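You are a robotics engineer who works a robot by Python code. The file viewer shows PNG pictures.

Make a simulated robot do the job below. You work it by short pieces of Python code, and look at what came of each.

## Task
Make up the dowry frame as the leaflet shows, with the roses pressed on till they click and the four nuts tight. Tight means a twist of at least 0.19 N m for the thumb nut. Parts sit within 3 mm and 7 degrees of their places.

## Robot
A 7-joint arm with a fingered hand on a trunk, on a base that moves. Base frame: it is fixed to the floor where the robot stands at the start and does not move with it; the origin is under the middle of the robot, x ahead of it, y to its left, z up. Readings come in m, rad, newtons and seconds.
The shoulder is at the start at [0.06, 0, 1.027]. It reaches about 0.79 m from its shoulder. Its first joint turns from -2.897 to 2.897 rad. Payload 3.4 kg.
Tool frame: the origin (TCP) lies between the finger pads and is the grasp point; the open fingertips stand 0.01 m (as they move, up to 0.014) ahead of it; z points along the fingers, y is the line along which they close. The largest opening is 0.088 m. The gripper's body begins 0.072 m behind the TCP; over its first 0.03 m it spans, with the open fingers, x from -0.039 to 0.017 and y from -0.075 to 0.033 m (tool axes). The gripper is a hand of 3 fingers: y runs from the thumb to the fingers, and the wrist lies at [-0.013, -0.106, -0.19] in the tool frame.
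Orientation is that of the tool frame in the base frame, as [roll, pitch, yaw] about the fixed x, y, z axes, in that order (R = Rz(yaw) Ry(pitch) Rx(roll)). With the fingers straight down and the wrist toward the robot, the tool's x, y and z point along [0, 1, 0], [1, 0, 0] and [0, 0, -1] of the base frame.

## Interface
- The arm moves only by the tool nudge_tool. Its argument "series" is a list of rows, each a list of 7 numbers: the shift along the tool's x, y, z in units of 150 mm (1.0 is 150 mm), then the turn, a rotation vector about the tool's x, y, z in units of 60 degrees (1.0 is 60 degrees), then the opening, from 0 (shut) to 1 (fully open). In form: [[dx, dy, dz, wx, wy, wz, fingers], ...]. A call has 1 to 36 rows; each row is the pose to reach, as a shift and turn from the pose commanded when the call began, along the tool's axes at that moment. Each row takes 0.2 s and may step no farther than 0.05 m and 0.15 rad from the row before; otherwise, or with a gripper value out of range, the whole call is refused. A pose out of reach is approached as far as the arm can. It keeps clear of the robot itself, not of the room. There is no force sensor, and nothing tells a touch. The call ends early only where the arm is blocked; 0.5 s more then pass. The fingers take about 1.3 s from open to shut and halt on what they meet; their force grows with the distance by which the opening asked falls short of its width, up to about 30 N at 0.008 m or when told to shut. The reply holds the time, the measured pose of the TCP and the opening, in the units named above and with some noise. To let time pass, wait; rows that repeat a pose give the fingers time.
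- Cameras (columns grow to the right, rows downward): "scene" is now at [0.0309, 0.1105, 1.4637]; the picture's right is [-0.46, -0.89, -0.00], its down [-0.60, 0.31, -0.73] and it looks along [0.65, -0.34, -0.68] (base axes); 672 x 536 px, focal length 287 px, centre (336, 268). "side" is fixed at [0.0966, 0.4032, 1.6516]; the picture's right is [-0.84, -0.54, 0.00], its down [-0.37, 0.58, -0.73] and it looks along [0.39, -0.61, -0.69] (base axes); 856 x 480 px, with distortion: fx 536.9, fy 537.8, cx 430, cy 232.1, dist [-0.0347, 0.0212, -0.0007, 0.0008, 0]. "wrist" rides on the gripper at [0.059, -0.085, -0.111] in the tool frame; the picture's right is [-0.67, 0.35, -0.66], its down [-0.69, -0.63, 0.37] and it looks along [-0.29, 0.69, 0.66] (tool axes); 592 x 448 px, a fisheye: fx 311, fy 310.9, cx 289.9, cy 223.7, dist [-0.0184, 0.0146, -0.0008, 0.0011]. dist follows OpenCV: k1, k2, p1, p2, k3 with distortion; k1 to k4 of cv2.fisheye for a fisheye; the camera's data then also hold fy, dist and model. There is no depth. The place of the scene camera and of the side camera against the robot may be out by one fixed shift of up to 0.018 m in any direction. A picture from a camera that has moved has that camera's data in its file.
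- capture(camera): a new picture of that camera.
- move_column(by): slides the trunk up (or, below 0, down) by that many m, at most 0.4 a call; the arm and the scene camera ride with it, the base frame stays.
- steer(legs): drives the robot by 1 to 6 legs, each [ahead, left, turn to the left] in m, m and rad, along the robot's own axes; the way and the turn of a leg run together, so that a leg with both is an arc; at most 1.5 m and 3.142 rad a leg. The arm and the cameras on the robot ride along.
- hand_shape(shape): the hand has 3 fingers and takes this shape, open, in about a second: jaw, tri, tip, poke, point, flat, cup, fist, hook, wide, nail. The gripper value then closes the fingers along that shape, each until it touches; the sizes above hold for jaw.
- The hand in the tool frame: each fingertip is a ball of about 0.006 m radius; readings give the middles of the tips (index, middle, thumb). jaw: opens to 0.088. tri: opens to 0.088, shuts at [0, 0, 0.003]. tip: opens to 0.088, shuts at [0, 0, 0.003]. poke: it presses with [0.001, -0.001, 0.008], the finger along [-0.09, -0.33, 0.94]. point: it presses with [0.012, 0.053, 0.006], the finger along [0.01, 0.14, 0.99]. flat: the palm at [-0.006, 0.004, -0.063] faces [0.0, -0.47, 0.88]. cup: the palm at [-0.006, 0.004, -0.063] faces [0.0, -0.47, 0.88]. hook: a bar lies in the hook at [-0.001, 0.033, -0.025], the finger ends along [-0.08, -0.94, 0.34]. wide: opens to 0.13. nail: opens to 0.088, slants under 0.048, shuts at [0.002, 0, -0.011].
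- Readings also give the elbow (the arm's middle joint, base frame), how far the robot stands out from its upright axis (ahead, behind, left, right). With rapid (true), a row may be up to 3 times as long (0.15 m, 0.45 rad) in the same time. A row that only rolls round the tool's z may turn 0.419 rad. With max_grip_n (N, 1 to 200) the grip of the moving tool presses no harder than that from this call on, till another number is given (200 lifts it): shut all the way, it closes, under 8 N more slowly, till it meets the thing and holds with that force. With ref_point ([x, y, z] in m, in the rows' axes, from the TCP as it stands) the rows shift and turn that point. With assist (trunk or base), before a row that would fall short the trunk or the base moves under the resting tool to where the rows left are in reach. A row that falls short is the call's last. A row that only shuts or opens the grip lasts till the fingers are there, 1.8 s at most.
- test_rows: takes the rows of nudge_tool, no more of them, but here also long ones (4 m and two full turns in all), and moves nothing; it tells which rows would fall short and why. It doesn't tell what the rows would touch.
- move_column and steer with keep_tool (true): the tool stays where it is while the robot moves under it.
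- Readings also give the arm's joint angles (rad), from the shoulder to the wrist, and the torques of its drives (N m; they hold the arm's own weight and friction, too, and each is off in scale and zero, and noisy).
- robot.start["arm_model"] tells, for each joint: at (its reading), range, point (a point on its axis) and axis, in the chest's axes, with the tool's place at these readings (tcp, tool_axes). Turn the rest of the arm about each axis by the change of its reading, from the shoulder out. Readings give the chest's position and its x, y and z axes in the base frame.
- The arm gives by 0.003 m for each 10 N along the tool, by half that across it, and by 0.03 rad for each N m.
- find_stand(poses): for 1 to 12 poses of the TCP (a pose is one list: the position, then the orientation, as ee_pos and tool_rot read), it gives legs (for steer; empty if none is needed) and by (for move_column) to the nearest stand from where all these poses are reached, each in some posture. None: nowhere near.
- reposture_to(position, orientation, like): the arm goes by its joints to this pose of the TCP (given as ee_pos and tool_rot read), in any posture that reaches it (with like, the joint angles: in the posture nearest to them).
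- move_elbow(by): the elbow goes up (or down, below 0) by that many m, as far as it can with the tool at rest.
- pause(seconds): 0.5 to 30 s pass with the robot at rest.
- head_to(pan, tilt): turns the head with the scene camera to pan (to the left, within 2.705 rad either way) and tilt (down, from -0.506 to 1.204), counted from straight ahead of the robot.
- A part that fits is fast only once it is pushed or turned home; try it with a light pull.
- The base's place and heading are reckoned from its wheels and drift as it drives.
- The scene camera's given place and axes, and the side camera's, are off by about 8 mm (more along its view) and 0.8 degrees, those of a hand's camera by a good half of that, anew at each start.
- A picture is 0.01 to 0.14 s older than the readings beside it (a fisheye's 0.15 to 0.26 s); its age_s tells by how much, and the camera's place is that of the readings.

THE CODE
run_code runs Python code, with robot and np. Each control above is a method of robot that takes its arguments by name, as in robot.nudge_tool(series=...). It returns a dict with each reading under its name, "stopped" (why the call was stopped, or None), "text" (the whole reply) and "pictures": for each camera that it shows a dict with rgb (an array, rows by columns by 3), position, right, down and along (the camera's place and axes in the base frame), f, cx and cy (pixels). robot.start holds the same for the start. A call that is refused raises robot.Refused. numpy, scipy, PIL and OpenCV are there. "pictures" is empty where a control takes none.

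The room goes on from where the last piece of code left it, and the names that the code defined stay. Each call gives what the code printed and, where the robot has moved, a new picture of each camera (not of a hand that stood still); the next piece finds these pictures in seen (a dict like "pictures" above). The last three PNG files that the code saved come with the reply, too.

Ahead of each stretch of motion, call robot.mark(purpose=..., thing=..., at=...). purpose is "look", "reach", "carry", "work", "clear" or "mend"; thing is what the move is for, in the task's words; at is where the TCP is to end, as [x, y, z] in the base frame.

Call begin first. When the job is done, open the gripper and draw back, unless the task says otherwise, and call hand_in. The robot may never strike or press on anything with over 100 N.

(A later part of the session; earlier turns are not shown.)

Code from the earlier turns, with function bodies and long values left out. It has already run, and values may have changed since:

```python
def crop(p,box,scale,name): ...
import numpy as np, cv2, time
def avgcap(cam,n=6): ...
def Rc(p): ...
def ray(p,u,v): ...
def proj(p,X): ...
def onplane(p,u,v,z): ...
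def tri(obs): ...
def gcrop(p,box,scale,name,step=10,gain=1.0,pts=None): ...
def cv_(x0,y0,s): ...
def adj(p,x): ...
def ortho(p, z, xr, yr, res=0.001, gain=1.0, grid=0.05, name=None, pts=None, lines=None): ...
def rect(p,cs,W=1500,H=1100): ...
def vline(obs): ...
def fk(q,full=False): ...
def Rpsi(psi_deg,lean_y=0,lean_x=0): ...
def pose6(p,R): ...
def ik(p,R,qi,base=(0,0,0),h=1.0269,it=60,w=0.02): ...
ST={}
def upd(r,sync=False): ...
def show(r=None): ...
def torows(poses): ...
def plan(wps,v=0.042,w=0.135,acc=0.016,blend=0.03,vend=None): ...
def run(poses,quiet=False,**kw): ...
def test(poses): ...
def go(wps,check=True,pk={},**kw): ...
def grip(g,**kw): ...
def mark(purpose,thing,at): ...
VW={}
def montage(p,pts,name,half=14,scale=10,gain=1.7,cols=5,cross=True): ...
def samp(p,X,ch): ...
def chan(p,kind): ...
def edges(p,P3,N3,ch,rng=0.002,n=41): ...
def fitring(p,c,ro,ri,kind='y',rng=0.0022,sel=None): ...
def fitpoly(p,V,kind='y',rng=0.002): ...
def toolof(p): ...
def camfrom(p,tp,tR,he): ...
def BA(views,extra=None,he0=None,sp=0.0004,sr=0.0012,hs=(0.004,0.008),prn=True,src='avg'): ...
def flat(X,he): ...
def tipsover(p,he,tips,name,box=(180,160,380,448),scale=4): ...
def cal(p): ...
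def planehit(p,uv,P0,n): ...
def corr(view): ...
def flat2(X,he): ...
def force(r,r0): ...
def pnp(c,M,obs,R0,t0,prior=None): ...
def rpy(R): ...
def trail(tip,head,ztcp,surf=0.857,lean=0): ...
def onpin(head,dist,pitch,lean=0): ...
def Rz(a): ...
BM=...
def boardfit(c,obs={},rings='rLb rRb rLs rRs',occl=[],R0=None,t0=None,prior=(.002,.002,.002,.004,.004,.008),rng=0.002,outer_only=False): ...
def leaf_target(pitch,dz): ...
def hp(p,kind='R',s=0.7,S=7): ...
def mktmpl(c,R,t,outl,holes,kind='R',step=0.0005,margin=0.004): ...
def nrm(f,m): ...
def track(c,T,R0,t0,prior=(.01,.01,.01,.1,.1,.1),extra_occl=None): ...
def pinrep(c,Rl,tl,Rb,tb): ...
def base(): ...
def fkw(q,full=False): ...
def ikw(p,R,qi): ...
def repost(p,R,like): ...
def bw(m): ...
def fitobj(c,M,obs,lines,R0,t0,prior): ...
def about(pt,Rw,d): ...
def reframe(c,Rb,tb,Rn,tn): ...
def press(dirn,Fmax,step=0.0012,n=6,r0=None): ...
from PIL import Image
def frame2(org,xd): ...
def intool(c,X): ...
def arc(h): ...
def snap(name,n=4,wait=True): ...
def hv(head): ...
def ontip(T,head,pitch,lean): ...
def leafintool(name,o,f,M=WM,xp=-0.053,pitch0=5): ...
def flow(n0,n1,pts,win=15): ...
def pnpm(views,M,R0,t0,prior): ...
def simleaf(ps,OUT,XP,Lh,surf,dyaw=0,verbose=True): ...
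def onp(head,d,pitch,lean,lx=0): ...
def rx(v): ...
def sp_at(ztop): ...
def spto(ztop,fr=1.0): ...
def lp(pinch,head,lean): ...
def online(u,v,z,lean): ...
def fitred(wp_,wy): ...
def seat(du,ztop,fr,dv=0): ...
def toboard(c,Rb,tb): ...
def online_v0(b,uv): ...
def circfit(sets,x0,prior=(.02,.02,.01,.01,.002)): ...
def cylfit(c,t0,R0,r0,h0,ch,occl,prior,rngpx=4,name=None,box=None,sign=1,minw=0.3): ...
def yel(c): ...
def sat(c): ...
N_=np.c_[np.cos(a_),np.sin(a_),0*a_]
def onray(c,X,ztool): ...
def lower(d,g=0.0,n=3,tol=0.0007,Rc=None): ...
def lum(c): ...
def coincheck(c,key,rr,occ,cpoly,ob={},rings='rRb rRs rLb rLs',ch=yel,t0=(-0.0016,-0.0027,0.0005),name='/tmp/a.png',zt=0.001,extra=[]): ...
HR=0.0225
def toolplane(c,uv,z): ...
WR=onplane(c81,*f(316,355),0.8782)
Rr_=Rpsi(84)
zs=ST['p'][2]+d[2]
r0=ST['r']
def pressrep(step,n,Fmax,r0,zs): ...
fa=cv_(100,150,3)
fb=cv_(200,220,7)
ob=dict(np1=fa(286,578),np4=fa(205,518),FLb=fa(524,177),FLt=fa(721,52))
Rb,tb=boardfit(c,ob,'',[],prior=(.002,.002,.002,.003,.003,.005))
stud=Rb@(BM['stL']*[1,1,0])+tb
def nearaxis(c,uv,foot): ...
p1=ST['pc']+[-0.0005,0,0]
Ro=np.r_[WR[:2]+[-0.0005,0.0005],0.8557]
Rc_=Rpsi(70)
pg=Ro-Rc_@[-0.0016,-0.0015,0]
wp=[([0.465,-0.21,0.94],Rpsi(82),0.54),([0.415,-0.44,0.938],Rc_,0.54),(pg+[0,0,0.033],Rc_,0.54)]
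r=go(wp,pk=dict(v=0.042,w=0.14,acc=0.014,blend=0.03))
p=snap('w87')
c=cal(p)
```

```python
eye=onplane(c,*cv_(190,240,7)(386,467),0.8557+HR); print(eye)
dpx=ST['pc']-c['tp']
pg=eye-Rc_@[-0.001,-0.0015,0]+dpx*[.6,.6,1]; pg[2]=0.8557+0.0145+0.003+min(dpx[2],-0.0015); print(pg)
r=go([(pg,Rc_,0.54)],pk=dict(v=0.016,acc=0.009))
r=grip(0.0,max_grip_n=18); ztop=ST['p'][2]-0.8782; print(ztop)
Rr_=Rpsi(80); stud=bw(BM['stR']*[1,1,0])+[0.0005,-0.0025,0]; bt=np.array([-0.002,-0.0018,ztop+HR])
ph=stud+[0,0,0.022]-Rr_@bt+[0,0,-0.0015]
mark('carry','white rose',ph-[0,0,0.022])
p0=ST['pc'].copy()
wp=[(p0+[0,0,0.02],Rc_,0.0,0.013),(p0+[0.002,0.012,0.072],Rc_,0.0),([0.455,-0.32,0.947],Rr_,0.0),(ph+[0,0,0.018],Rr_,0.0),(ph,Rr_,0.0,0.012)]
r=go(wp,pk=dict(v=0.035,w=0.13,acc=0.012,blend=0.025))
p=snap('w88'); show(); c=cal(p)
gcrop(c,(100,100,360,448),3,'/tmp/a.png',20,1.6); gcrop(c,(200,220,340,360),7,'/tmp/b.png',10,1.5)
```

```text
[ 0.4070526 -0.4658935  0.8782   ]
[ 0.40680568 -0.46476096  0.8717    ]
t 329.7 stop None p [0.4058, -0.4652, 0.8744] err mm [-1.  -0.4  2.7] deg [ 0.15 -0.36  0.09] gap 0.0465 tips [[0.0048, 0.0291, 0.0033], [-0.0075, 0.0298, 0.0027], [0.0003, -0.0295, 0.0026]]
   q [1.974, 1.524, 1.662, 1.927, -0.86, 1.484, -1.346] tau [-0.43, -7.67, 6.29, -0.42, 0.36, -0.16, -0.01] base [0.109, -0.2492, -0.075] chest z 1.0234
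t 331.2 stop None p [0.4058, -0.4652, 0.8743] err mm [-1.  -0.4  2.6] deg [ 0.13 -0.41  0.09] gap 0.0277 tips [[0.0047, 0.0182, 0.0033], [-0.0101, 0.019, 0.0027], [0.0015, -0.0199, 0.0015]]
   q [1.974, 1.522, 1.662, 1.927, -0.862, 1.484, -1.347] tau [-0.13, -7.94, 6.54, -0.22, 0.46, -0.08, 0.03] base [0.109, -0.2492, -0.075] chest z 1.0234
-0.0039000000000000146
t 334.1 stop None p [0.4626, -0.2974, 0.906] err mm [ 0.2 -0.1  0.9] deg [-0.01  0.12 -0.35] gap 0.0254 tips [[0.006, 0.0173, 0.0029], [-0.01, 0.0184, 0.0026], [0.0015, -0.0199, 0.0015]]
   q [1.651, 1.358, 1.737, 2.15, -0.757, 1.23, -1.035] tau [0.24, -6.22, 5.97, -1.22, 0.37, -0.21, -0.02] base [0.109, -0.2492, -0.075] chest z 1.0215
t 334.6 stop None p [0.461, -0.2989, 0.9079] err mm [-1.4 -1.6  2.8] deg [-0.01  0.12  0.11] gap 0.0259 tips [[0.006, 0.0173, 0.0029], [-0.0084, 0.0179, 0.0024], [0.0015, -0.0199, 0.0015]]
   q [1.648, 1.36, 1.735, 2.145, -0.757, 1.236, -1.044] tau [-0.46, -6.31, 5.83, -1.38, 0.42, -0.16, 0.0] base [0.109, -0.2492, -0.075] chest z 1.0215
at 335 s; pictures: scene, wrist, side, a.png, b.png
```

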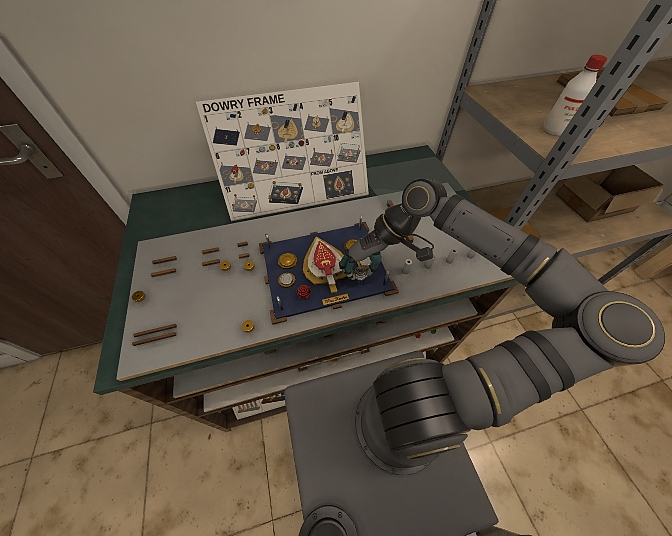

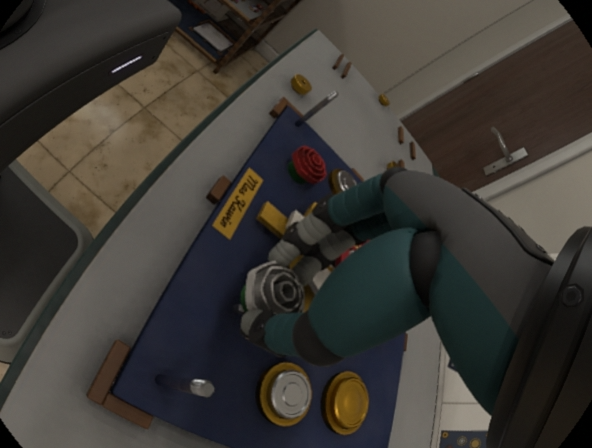

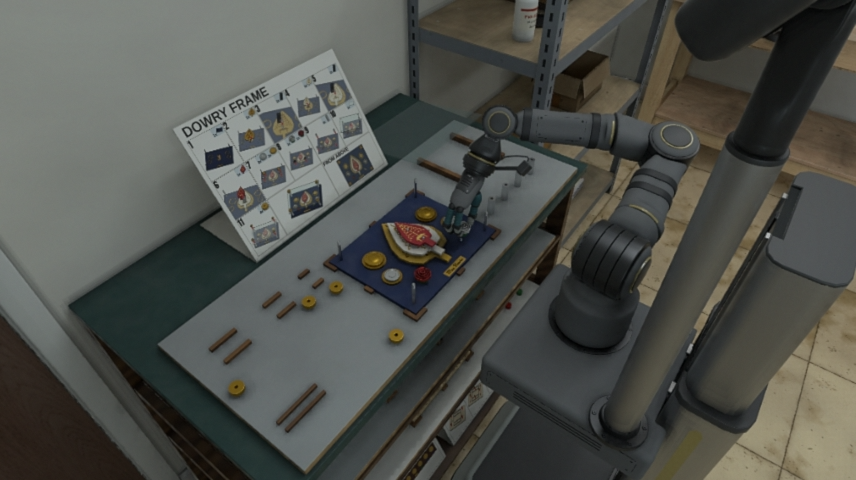

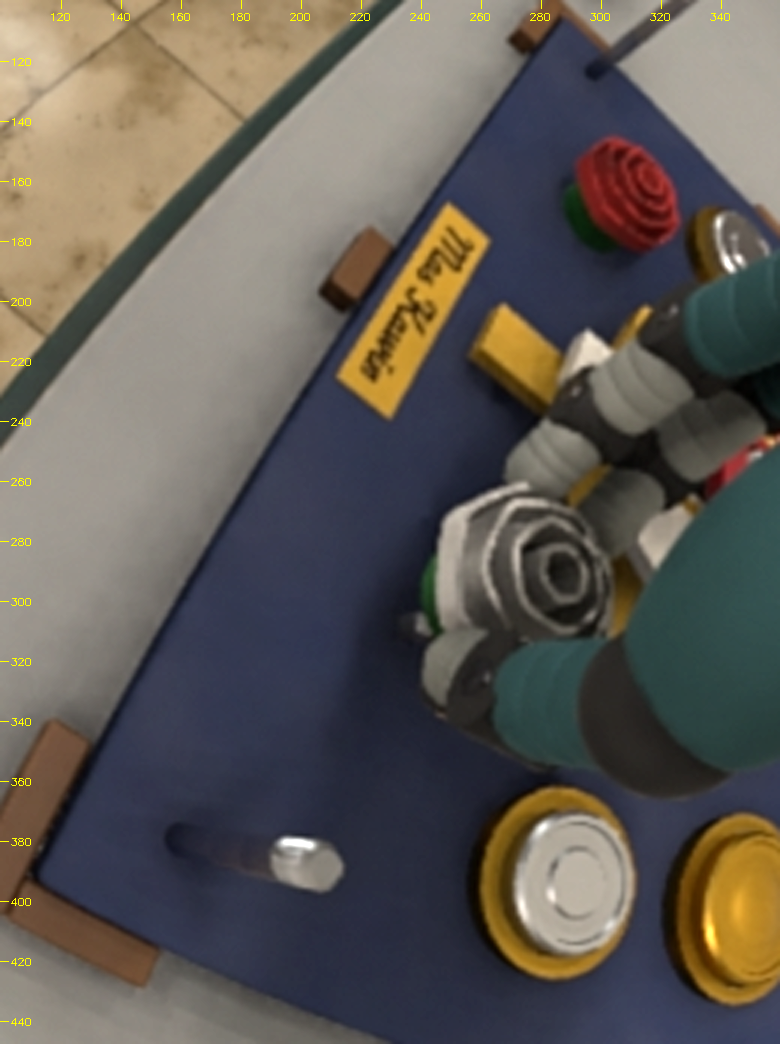

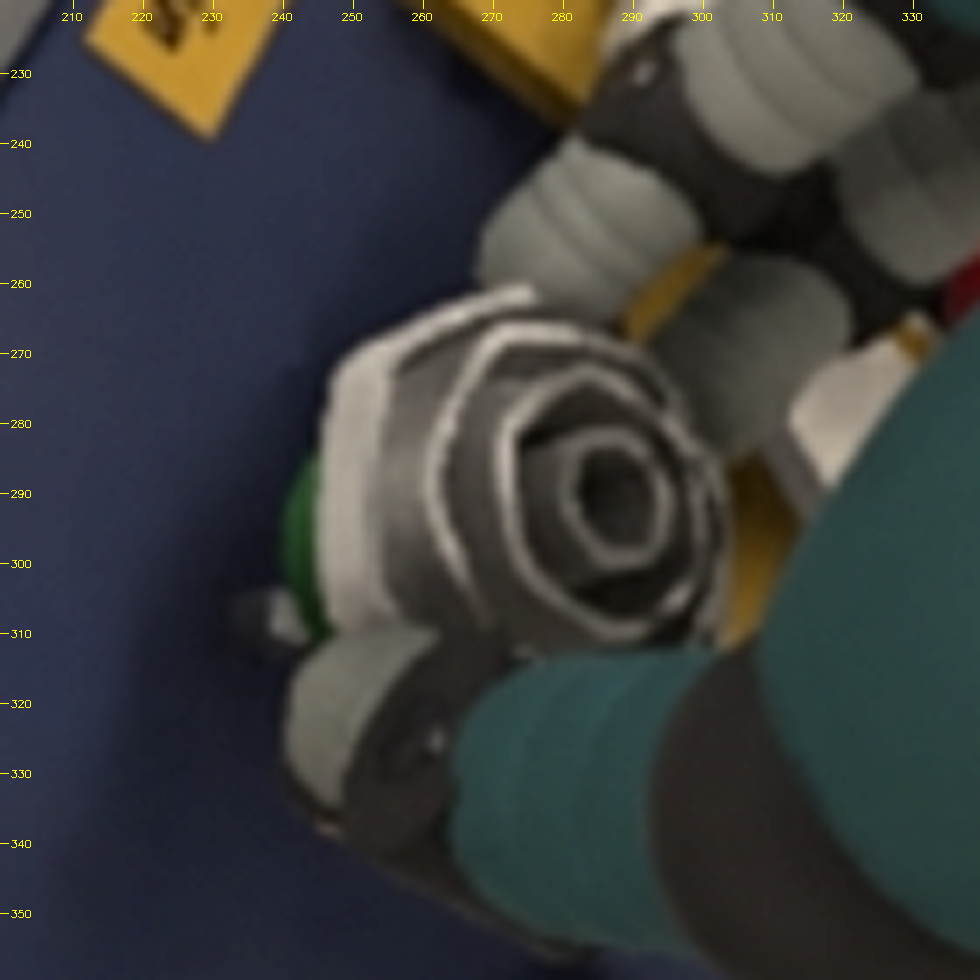

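```python
fa=cv_(100,100,3); fb=cv_(200,220,7)
ob=dict(np1=fa(491,241),np2=fa(390,419),np3=fa(336,377),np4=fa(449,202),FRb=fa(181,839),FRt=fa(322,869),FLb=fa(596,70),stR=fb(297,616))
Rb,tb=boardfit(c,ob,'rRs rRb',[],outer_only=True)
et=toolplane(c,fb(618,497),-0.0042); print(et)
print('base edge',[round(float(np.linalg.norm(toolplane(c,fb(*p_),0.0183)[:2]-et[:2]))*1e3,1) for p_ in [(280,540),(290,595),(310,635),(290,490),(312,455)]])
stud=Rb@(BM['stR']*[1,1,0])+tb; bw_=c['tp']+c['tR']@np.r_[et[:2],0.0183]
print('rose bottom - stud foot',np.round((bw_-stud)*1e3,1))
sL=Rb@(BM['stL']*[1,1,0])+tb
gcrop(c,(275,135,345,195),12,'/tmp/a.png',10,2.0,pts=proj(c,np.vstack([sL+N_*0.0112,sL+[0,0,0.0225]])))
```

```text
board shift [ 0.8 -3.5  0.9  0.5 -0.4  7.8] edge pts 67 med px 0.22 {'np1': [0.1, -0.4], 'np2': [0.4, 0.1], 'np3': [0.5, -0.2], 'np4': [-0.0, -0.1], 'FRb': [0.2, 0.2], 'FRt': [-1.3, -1.1], 'FLb': [-1.2, 0.6], 'stR': [-1.1, 1.3]}
[-0.00291161 -0.00045817 -0.0042    ]
base edge [12.0, 11.8, 11.6, 11.8, 11.4]
rose bottom - stud foot [-0.8  1.8 22.4]
at 335 s; pictures: a.png
```

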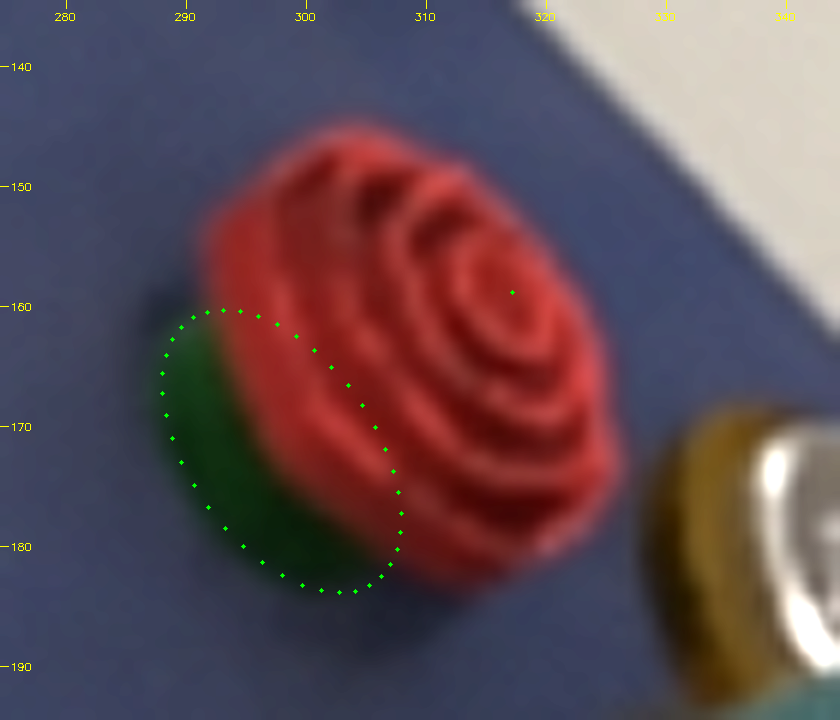

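```python
d=stud-bw_+[0,0.0003,0]; zs=ST['p'][2]+d[2]; print('seated TCP z',zs)
p0=ST['pc'].copy(); pm=ST['p']+d
mark('work','white rose',pm)
r=run([(p0+d*np.array(f_),Rr_,0.0) for f_ in [(.6,.6,.2),(1,1,.48),(1,1,.66),(1,1,.74)]],quiet=True); r0=ST['r']; e=pm-ST['p']; print('miss',np.round(e*1e3,1))
p1=ST['pc']+e*[.5,.5,0]; zc=p0[2]+d[2]
r=run([(np.r_[p1[:2],zc+h],Rr_,0.0) for h in (0.004,0.002,0.0,-0.002,-0.0035)],quiet=True); F=force(r,r0)
print('above seat',round((ST['p'][2]-zs)*1e3,1),'xy',np.round((ST['p']-pm)[:2]*1e3,1),'F',np.round(F,1),r['fingertips'])
p=snap('w89'); show(); print(np.round(force(ST['r'],r0),1)); gcrop(p,(100,100,360,448),3,'/tmp/a.png',20,1.6); gcrop(p,(200,220,340,360),7,'/tmp/b.png',10,1.5)
```

```text
seated TCP z 0.8855051518489887
miss [-1.4 -1.8 -3.9]
above seat -3.5 xy [-0.1  0.9] F [-0.2  3.4  4.3] [[0.0047, 0.0187, 0.0029], [-0.0093, 0.0195, 0.0032], [0.001, -0.0193, 0.0023]]
t 337.8 stop None p [0.4619, -0.2998, 0.8821] err mm [-0.6 -0.1  2.9] deg [0.11 0.1  0.11] gap 0.0247 tips [[0.005, 0.0179, 0.0022], [-0.0093, 0.0195, 0.0032], [0.001, -0.0193, 0.0023]]
   q [1.644, 1.393, 1.672, 2.157, -0.81, 1.203, -1.061] tau [0.4, -7.0, 4.34, -1.07, -0.6, 0.1, -0.07] base [0.109, -0.2491, -0.075] chest z 1.0204
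[-0.1  2.5  5.3]
at 338 s; pictures: scene, wrist, side, a.png, b.png
```

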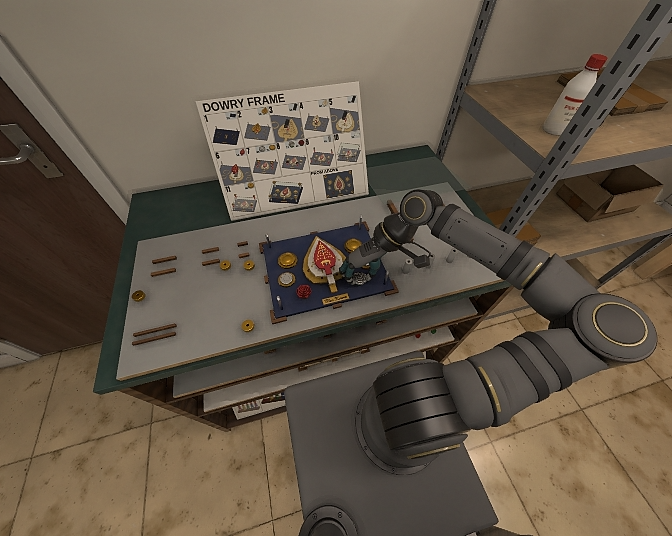

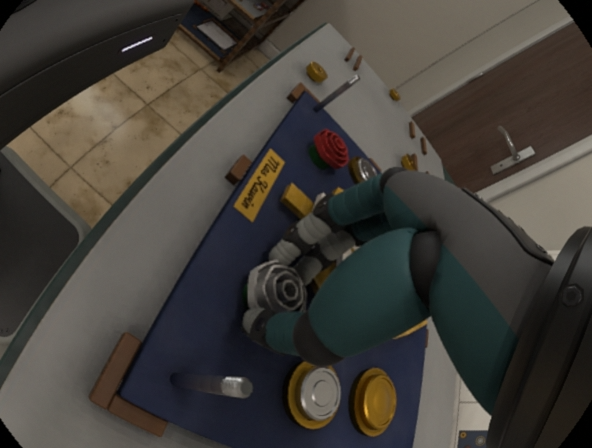

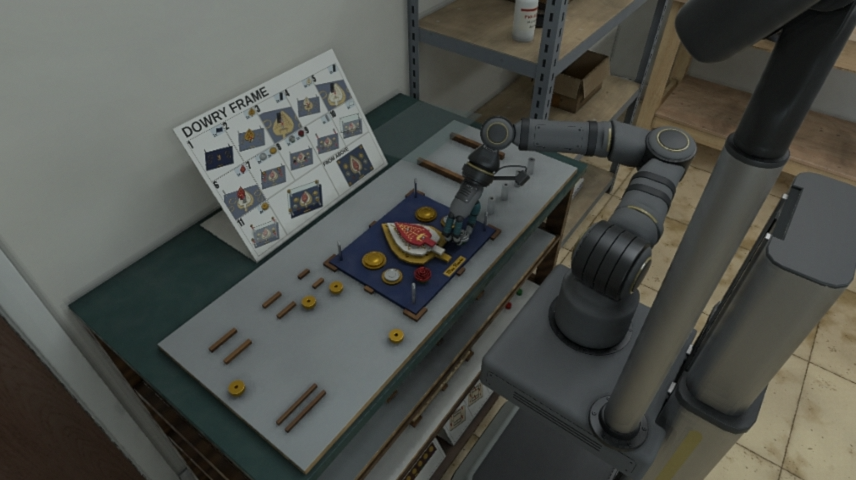

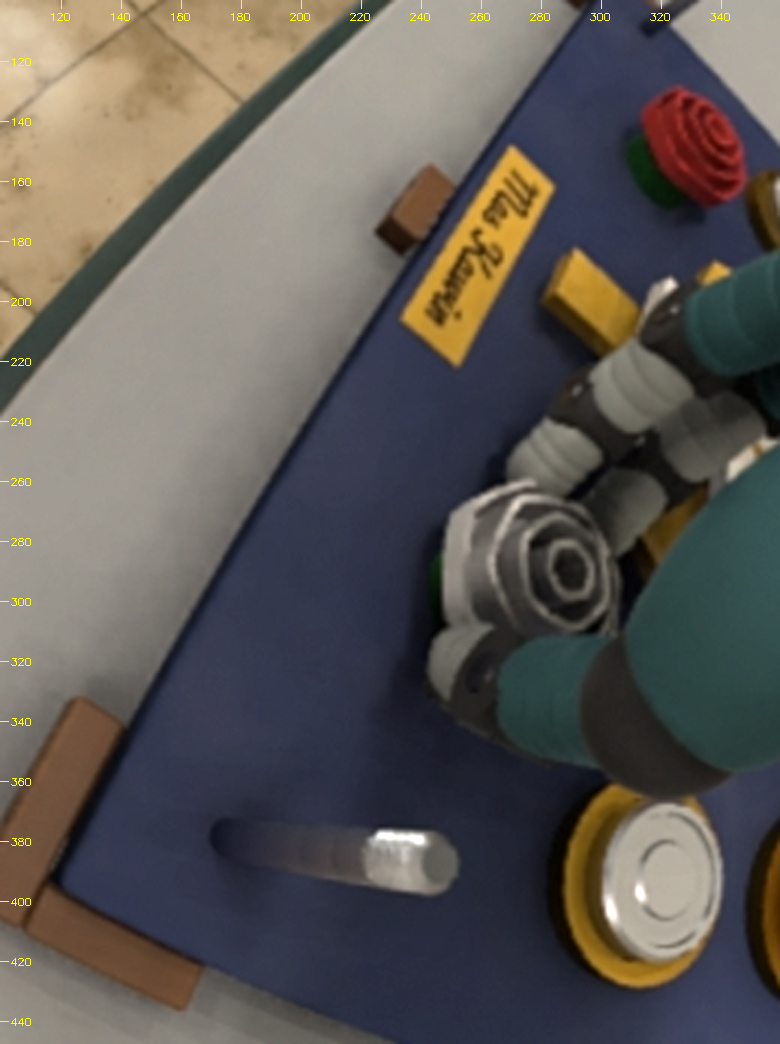

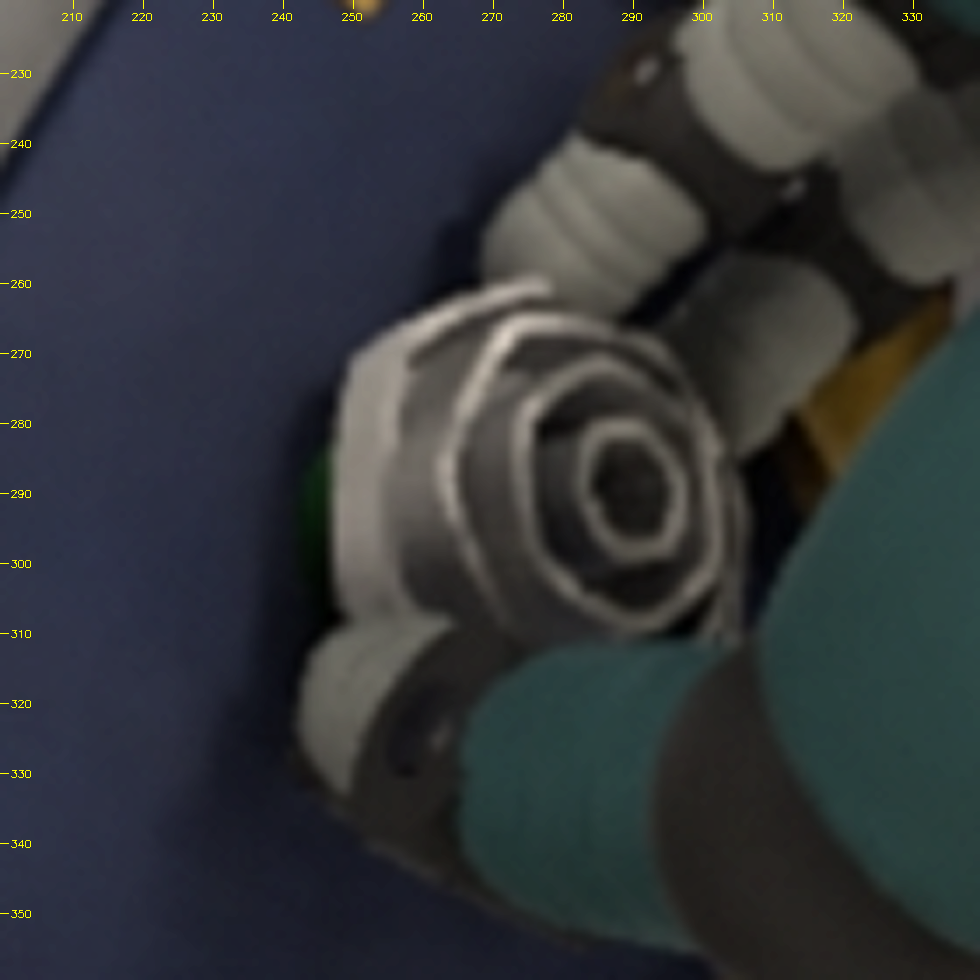

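```python
def roseseat(name,ob,eye,base,key):
    c=cal(VW[name]); Rb,tb=boardfit(c,ob,'rRs rRb',[],outer_only=True); stud=Rb@(BM[key]*[1,1,0])+tb
    print('eye',nearaxis(c,eye,stud),'base r at z=0',[np.round(np.linalg.norm((onplane(c,*p_,stud[2])-stud)[:2])*1e3,1) for p_ in base],'TCP-stud',np.round((c['tp']-stud)*1e3,1))
ob89=dict(np1=fa(556,187),np2=fa(458,367),np3=fa(400,319),np4=fa(512,145),FRb=fa(227,836),FRt=fa(436,864))
roseseat('w89',ob89,fb(633,490),[fb(298,520),fb(306,480)],'stR')
pressrep(-0.0015,3,12,r0,zs)
p=snap('w90'); print(np.round(flow('w89','w90',[fb(633,490),fb(540,290),ob89['np2'],ob89['FRb'],ob89['FRt'],(320,393)]),2))
```

```text
board shift [ 1.3 -3.6  0.6  1.2 -3.5 -0.8] edge pts 66 med px 0.33 {'np1': [-0.0, -0.1], 'np2': [0.1, 0.2], 'np3': [0.2, -0.2], 'np4': [-0.1, -0.1], 'FRb': [0.4, 0.8], 'FRt': [-3.5, -0.3]}
eye [-0.3  0.3 22.7] base r at z=0 [np.float64(11.4), np.float64(11.5)] TCP-stud [-2.4  1.7 16. ]
cmd -7.8 above seat -3.7 xy [0.1 0.7] F [-1.   1.   9.2] gap 0.0247
cmd -9.3 above seat -3.9 xy [0.1 0.7] F [-1.2  0.7 12. ] gap 0.0247
[[ 0.75  0.02]
 [ 0.55 -0.02]
 [ 0.22 -0.37]
 [ 0.4   0.47]
 [ 1.31  0.7 ]
 [ 0.49  0.22]]
at 339 s; pictures: scene, wrist, side
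```

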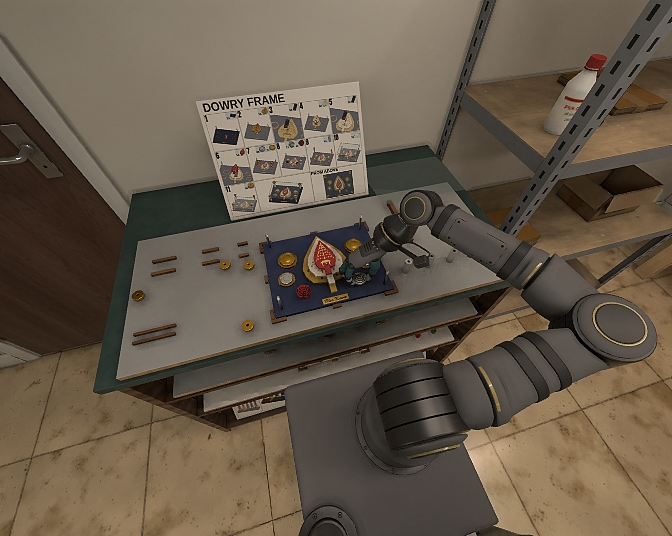

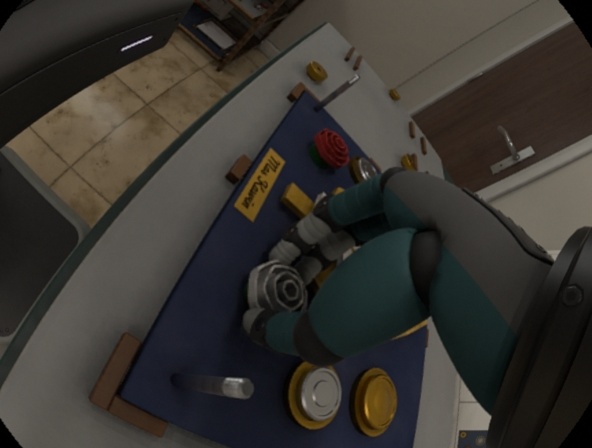

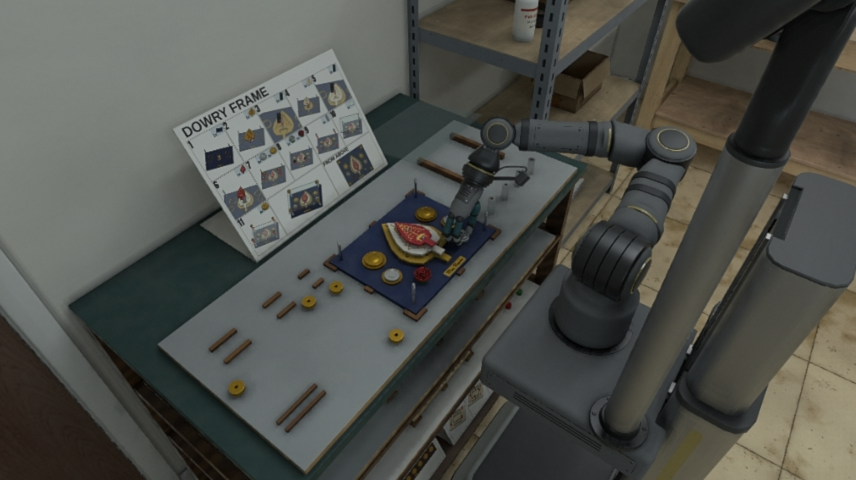

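```python
show()
print(ST['pc'],zs,pm)
```

```text
t 339.2 stop None p [0.4619, -0.2996, 0.8815] err mm [-0.6  0.1  5.3] deg [ 0.09 -0.02  0.11] gap 0.0249 tips [[0.005, 0.0179, 0.0022], [-0.0093, 0.0195, 0.0032], [0.001, -0.0193, 0.0023]]
   q [1.644, 1.393, 1.67, 2.159, -0.812, 1.199, -1.061] tau [-0.06, -6.91, 2.75, -0.45, -0.9, 0.17, -0.11] base [0.109, -0.2492, -0.075] chest z 1.0185
[ 0.46252905 -0.29966637  0.87620515] 0.8855051518489887 [ 0.46183581 -0.30036473  0.88550515]
at 339 s; pictures: none, as the robot has not moved
```

```python
mark('work','white rose',ST['p'])
r=run([(ST['pc']+[0,0,0.003],ST['Rc'],0.0),(ST['pc']+[0,0,0.005],ST['Rc'],0.0)],quiet=True,max_grip_n=12); print(np.round(force(r,r0),1),(ST['p'][2]-zs)*1e3)
pressrep(0.0015,3,3.5,r0,zs)
p=snap('w91'); Image.fromarray(p['rgb'].astype(np.uint8)).resize((1184,896),Image.LANCZOS).save('a.png')
```

```text
[-1.   2.   0.7] -2.405151848988707
cmd -2.8 above seat -2.2 xy [0.3 1.6] F [-1.6  1.7 -5.3] gap 0.0255
at 341 s; pictures: scene, wrist, side, a.png
```

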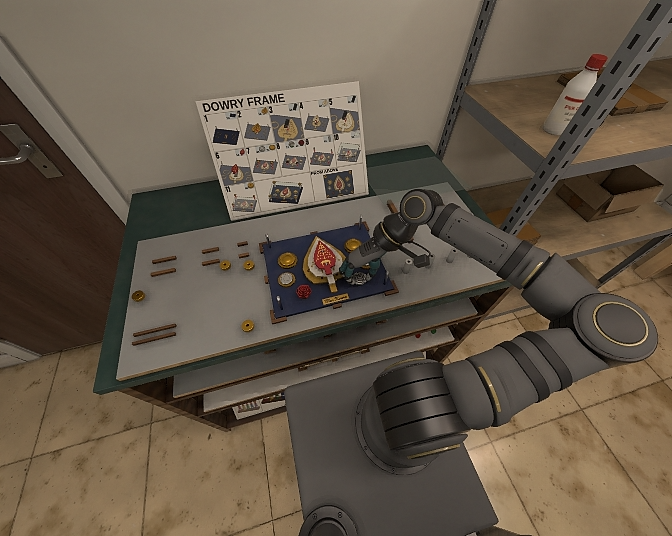

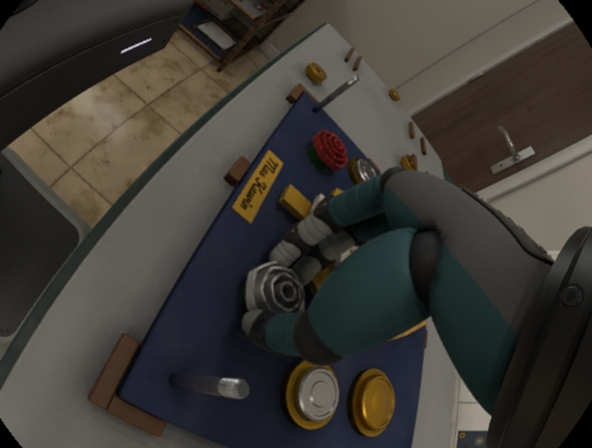

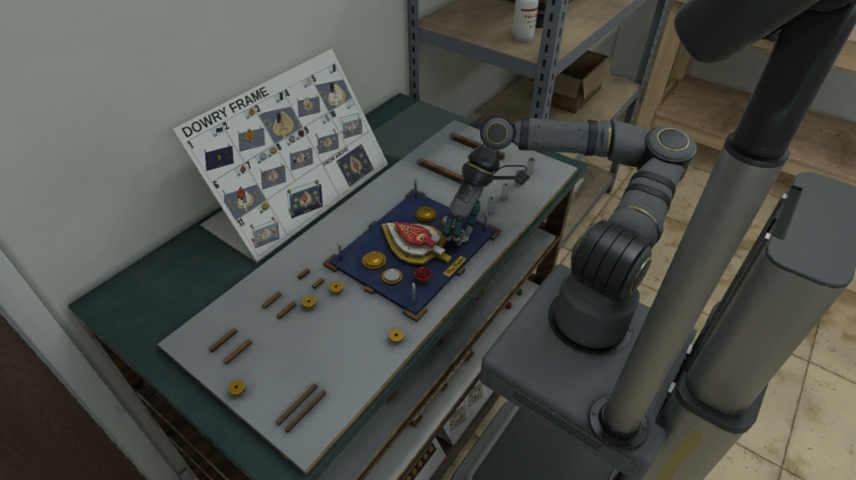

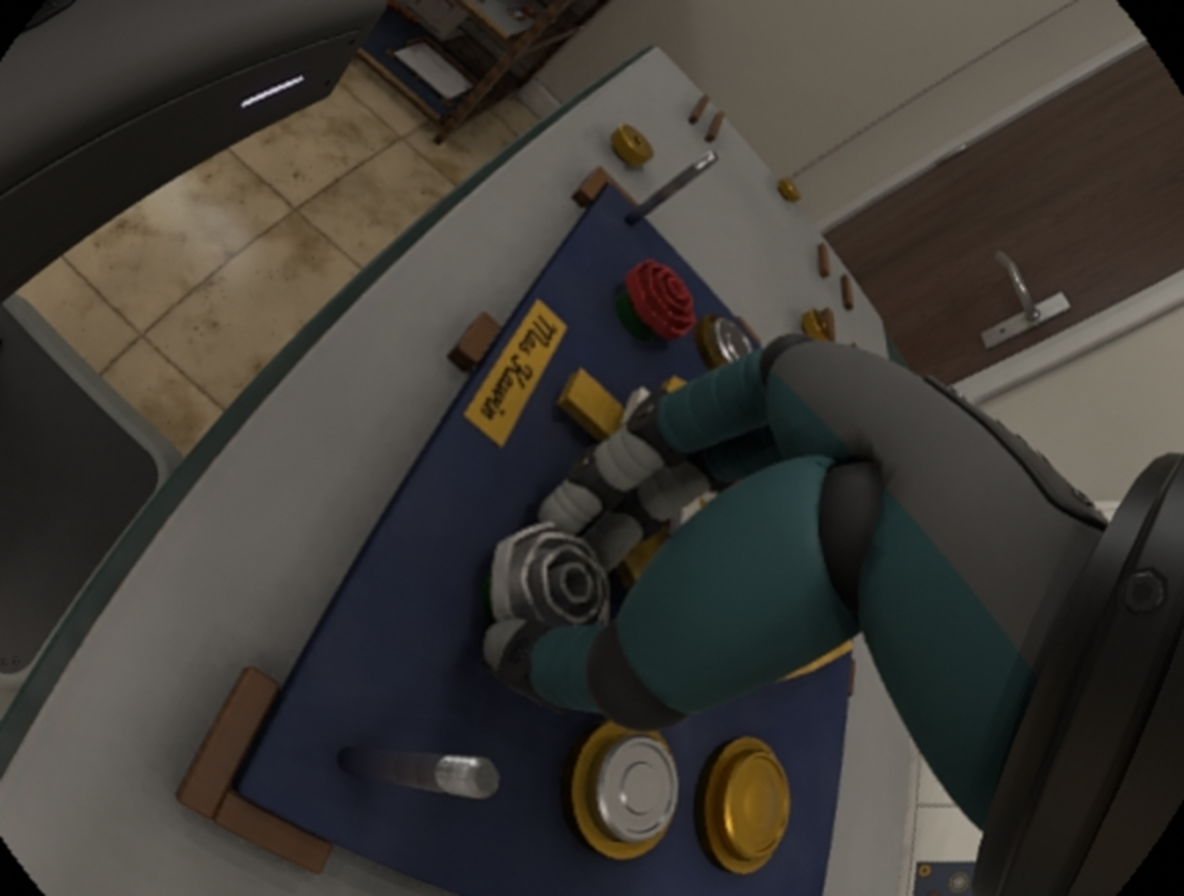

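```python
print([k for k in VW][-8:])
print(np.round(force(ST['r'],r0),1))
a=Image.fromarray(VW['w90']['rgb'].astype(np.uint8)).crop((200,220,360,380)).resize((640,640),Image.BICUBIC); b=Image.fromarray(VW['w91']['rgb'].astype(np.uint8)).crop((200,220,360,380)).resize((640,640),Image.BICUBIC)
im=Image.new('RGB',(1280,640)); im.paste(a,(0,0)); im.paste(b,(640,0)); im.save('a.png')
flow('w90','w91',[(286,290),(257,186),(330,150),(318,392),(374,402),(228,388),(238,172)])
```

```text
['w84', 'w85', 'w86', 'w87', 'w88', 'w89', 'w90', 'w91']
[-1.6  1.5 -4. ]
at 341 s; pictures: a.png
```

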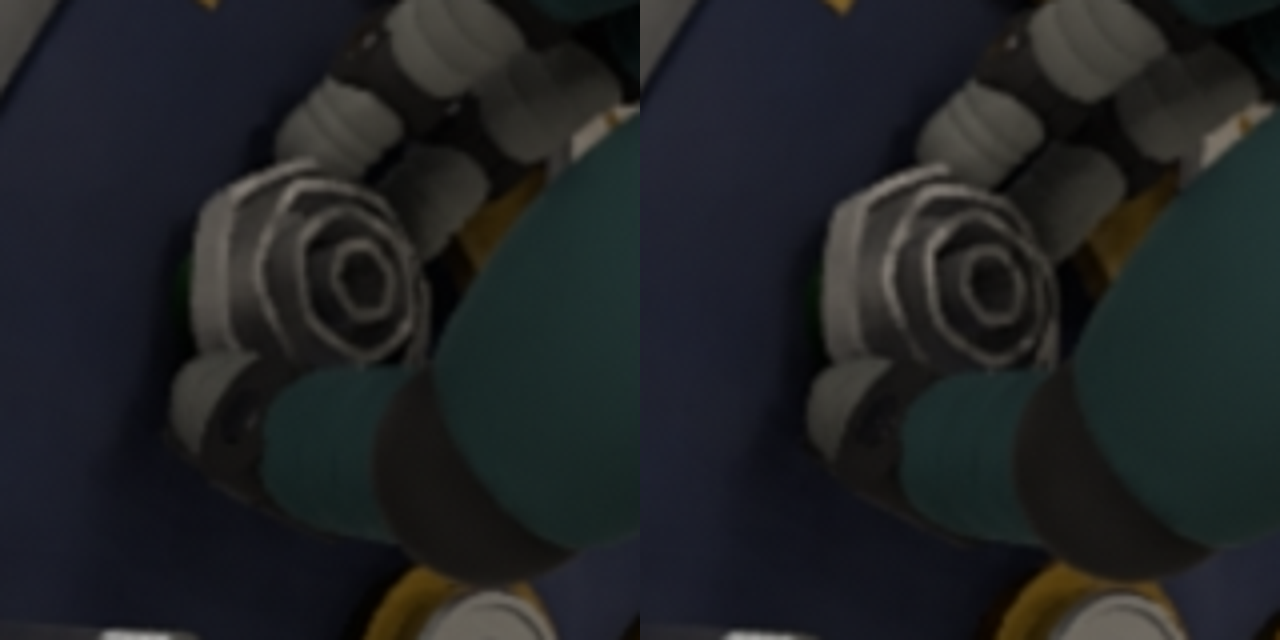

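```python
SL=[np.array(v) for v in [(0.463,-0.421,0.8557),(0.457,-0.482,0.8557),(0.451,-0.542,0.8557),(0.449,-0.601,0.8557)]]
p0=ST['p'].copy()
mark('clear','white rose',p0+[0,0,0.055])
run([(ST['pc']+[0,0,-0.001],ST['Rc'],0.50)],quiet=True,max_grip_n=8)
ctr=np.array([-0.002,-0.001,0])
R1=Rpsi(80); h=SL[0]-R1@ctr; h[2]=0.912
mark('reach','clear sleeve',h)
go([([p0[0],p0[1],0.945],R1,0.5),([h[0],h[1],0.945],R1,0.42),(h,R1,0.40,0.02)],pk=dict(blend=0.025))
p=snap('w92'); Image.fromarray(p['rgb'].astype(np.uint8)).resize((1184,896),Image.LANCZOS).save('a.png')
```

```text
t 344.9 stop None p [0.4592, -0.4199, 0.9132] err mm [-2.  -0.2  1.2] deg [-0.02  0.06  0.28] gap 0.035 tips [[0.0049, 0.0236, 0.0039], [-0.0088, 0.023, 0.0023], [0.0001, -0.0242, 0.0024]]
   q [1.71, 1.414, 1.719, 1.822, -0.754, 1.518, -1.323] tau [0.21, -8.06, 6.36, -0.5, 0.38, -0.17, 0.02] base [0.109, -0.2492, -0.075] chest z 1.0195
at 345 s; pictures: scene, wrist, side, a.png
```

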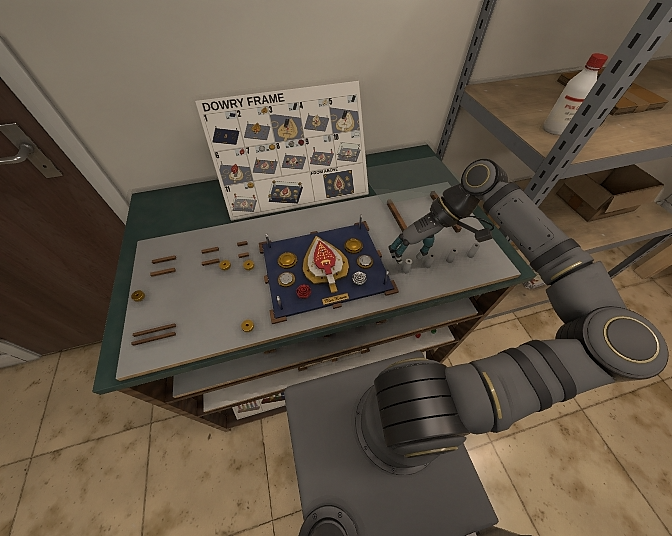

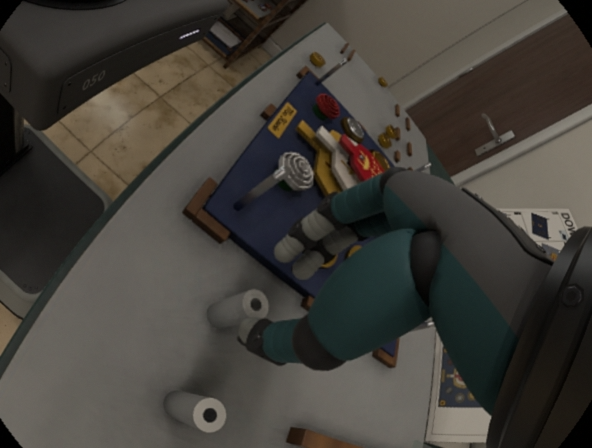

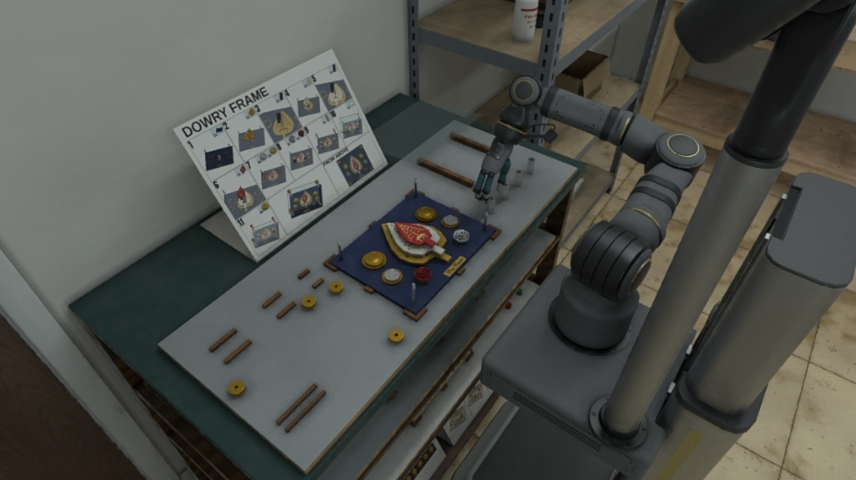

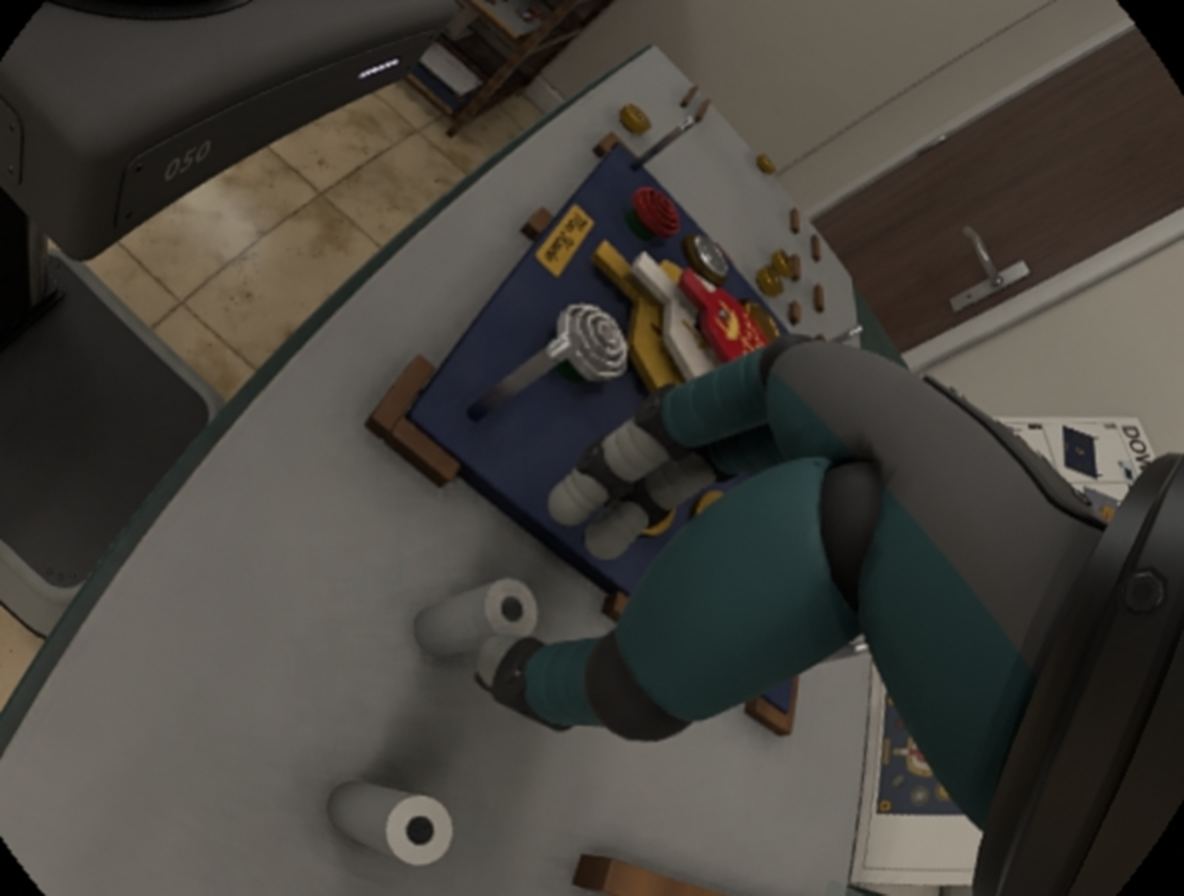

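```python
gcrop(VW['w92'],(150,270,300,448),6,'a.png',10,1.3)
```

```text
at 345 s; pictures: a.png
```

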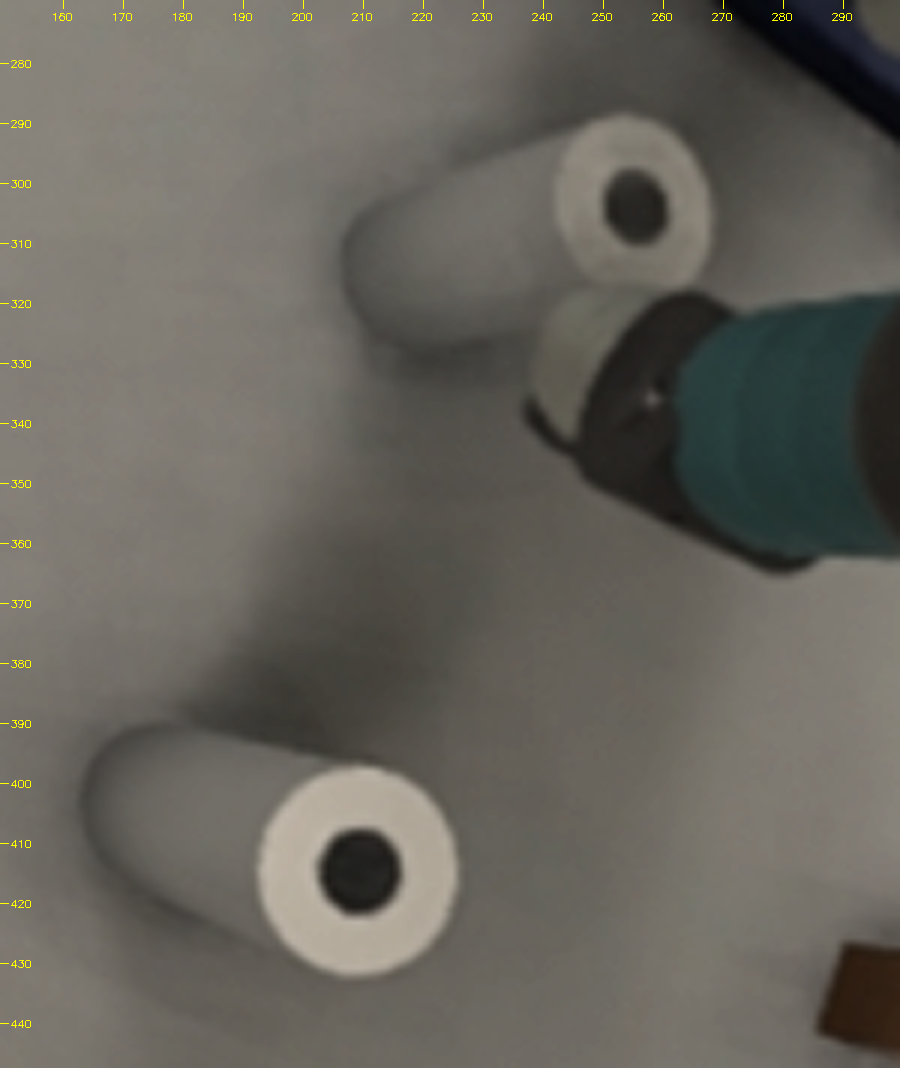

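```python
c=cal(VW['w92'])
def cv2_(pts,x0=150,y0=270,s=6): return [((x/s)+x0-.5,(y/s)+y0-.5) for x,y in pts]
x1=circfit([(c,cv2_([(636,206)]),'t','c'),(c,cv2_([(625,114),(555,195),(713,212),(580,133),(690,150),(575,262),(700,268)]),'t','e'),(c,cv2_([(342,262),(365,213),(357,312),(400,342)]),'b','e')],(0.463,-0.421,0.007,0.895,0.8557),prior=(.02,.02,.01,.01,.0005))
x2=circfit([(c,cv2_([(360,871)]),'t','c'),(c,cv2_([(360,765),(258,870),(458,870),(358,977),(430,795),(288,945),(430,945)]),'t','e'),(c,cv2_([(81,800),(105,745),(160,722),(100,858)]),'b','e')],(0.457,-0.482,0.007,0.895,0.8557),prior=(.02,.02,.01,.01,.0005))
print('bore',[np.round(np.linalg.norm(onplane(c,*u,x2[3])[:2]-x2[:2])*1e3,2) for u in cv2_([(360,827),(318,871),(402,871),(360,915)])])
print(intool(c,np.r_[x1[:2],x1[3]]), c['tp'], ST['pc'])
```

```text
[ 0.4612 -0.4233  0.0081  0.895   0.8557] [-0.1  0.1 -0.   0.1  0.2 -0.3  0.3  0.6 -0.1  0.5 -1.   0.3 -1.2]
[ 0.457  -0.4835  0.0082  0.8952  0.8557] [-0.3 -0.   0.  -0.1 -0.3  0.3  0.2 -0.2  0.2  0.1  0.1 -0.1 -0.2]
bore [np.float64(3.41), np.float64(3.45), np.float64(3.37), np.float64(3.41)]
[-0.00217791 -0.0039738   0.01811988] [ 0.45975194 -0.41900827  0.91309167] [ 0.46120403 -0.4196679   0.912     ]
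at 345 s; pictures: none, as the robot has not moved
```

```python
CT=np.array([-0.0016,-0.0018,0.0])
def slgrasp(c,xy,zb=0.8557,hz=0.025,F=6):
    tgt=np.r_[xy,zb+hz]-c['tR']@CT; d=tgt-c['tp']
    mark('reach','clear sleeve',ST['p']+d)
    lower(d,g=0.33,n=4,tol=0.001)
    r=grip(0.0,max_grip_n=F)
    return r
rA=slgrasp(c,x1[:2])
p=snap('w93'); show(); gcrop(p,(180,210,380,390),5,'a.png',10,1.3)
```

```text
miss mm [-1.   0.4  0. ] F [-0.2 -0.3  1.2]
miss mm [-0.3  0.1 -0.2] F [-0.1 -0.6  1. ]
t 348.9 stop None p [0.4595, -0.4221, 0.881] err mm [-1.  -0.5  1.4] deg [0.06 0.16 0.11] gap 0.0098 tips [[0.0051, 0.0089, 0.0024], [-0.0089, 0.009, 0.0033], [-0.0004, -0.0139, 0.0014]]
   q [1.716, 1.484, 1.655, 1.848, -0.836, 1.477, -1.347] tau [-0.03, -8.36, 6.61, -0.36, 0.44, -0.07, 0.02] base [0.109, -0.2491, -0.075] chest z 1.0236
t 349.4 stop None p [0.4595, -0.4221, 0.8811] err mm [-1.  -0.5  1.5] deg [0.06 0.16 0.11] gap 0.0076 tips [[0.0049, 0.0079, 0.0038], [-0.0101, 0.0077, 0.0026], [-0.0002, -0.0137, 0.003]]
   q [1.716, 1.484, 1.655, 1.847, -0.836, 1.477, -1.346] tau [-0.19, -8.38, 6.52, -0.37, 0.41, -0.09, 0.02] base [0.109, -0.2492, -0.075] chest z 1.0236
at 349 s; pictures: scene, wrist, side, a.png
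```

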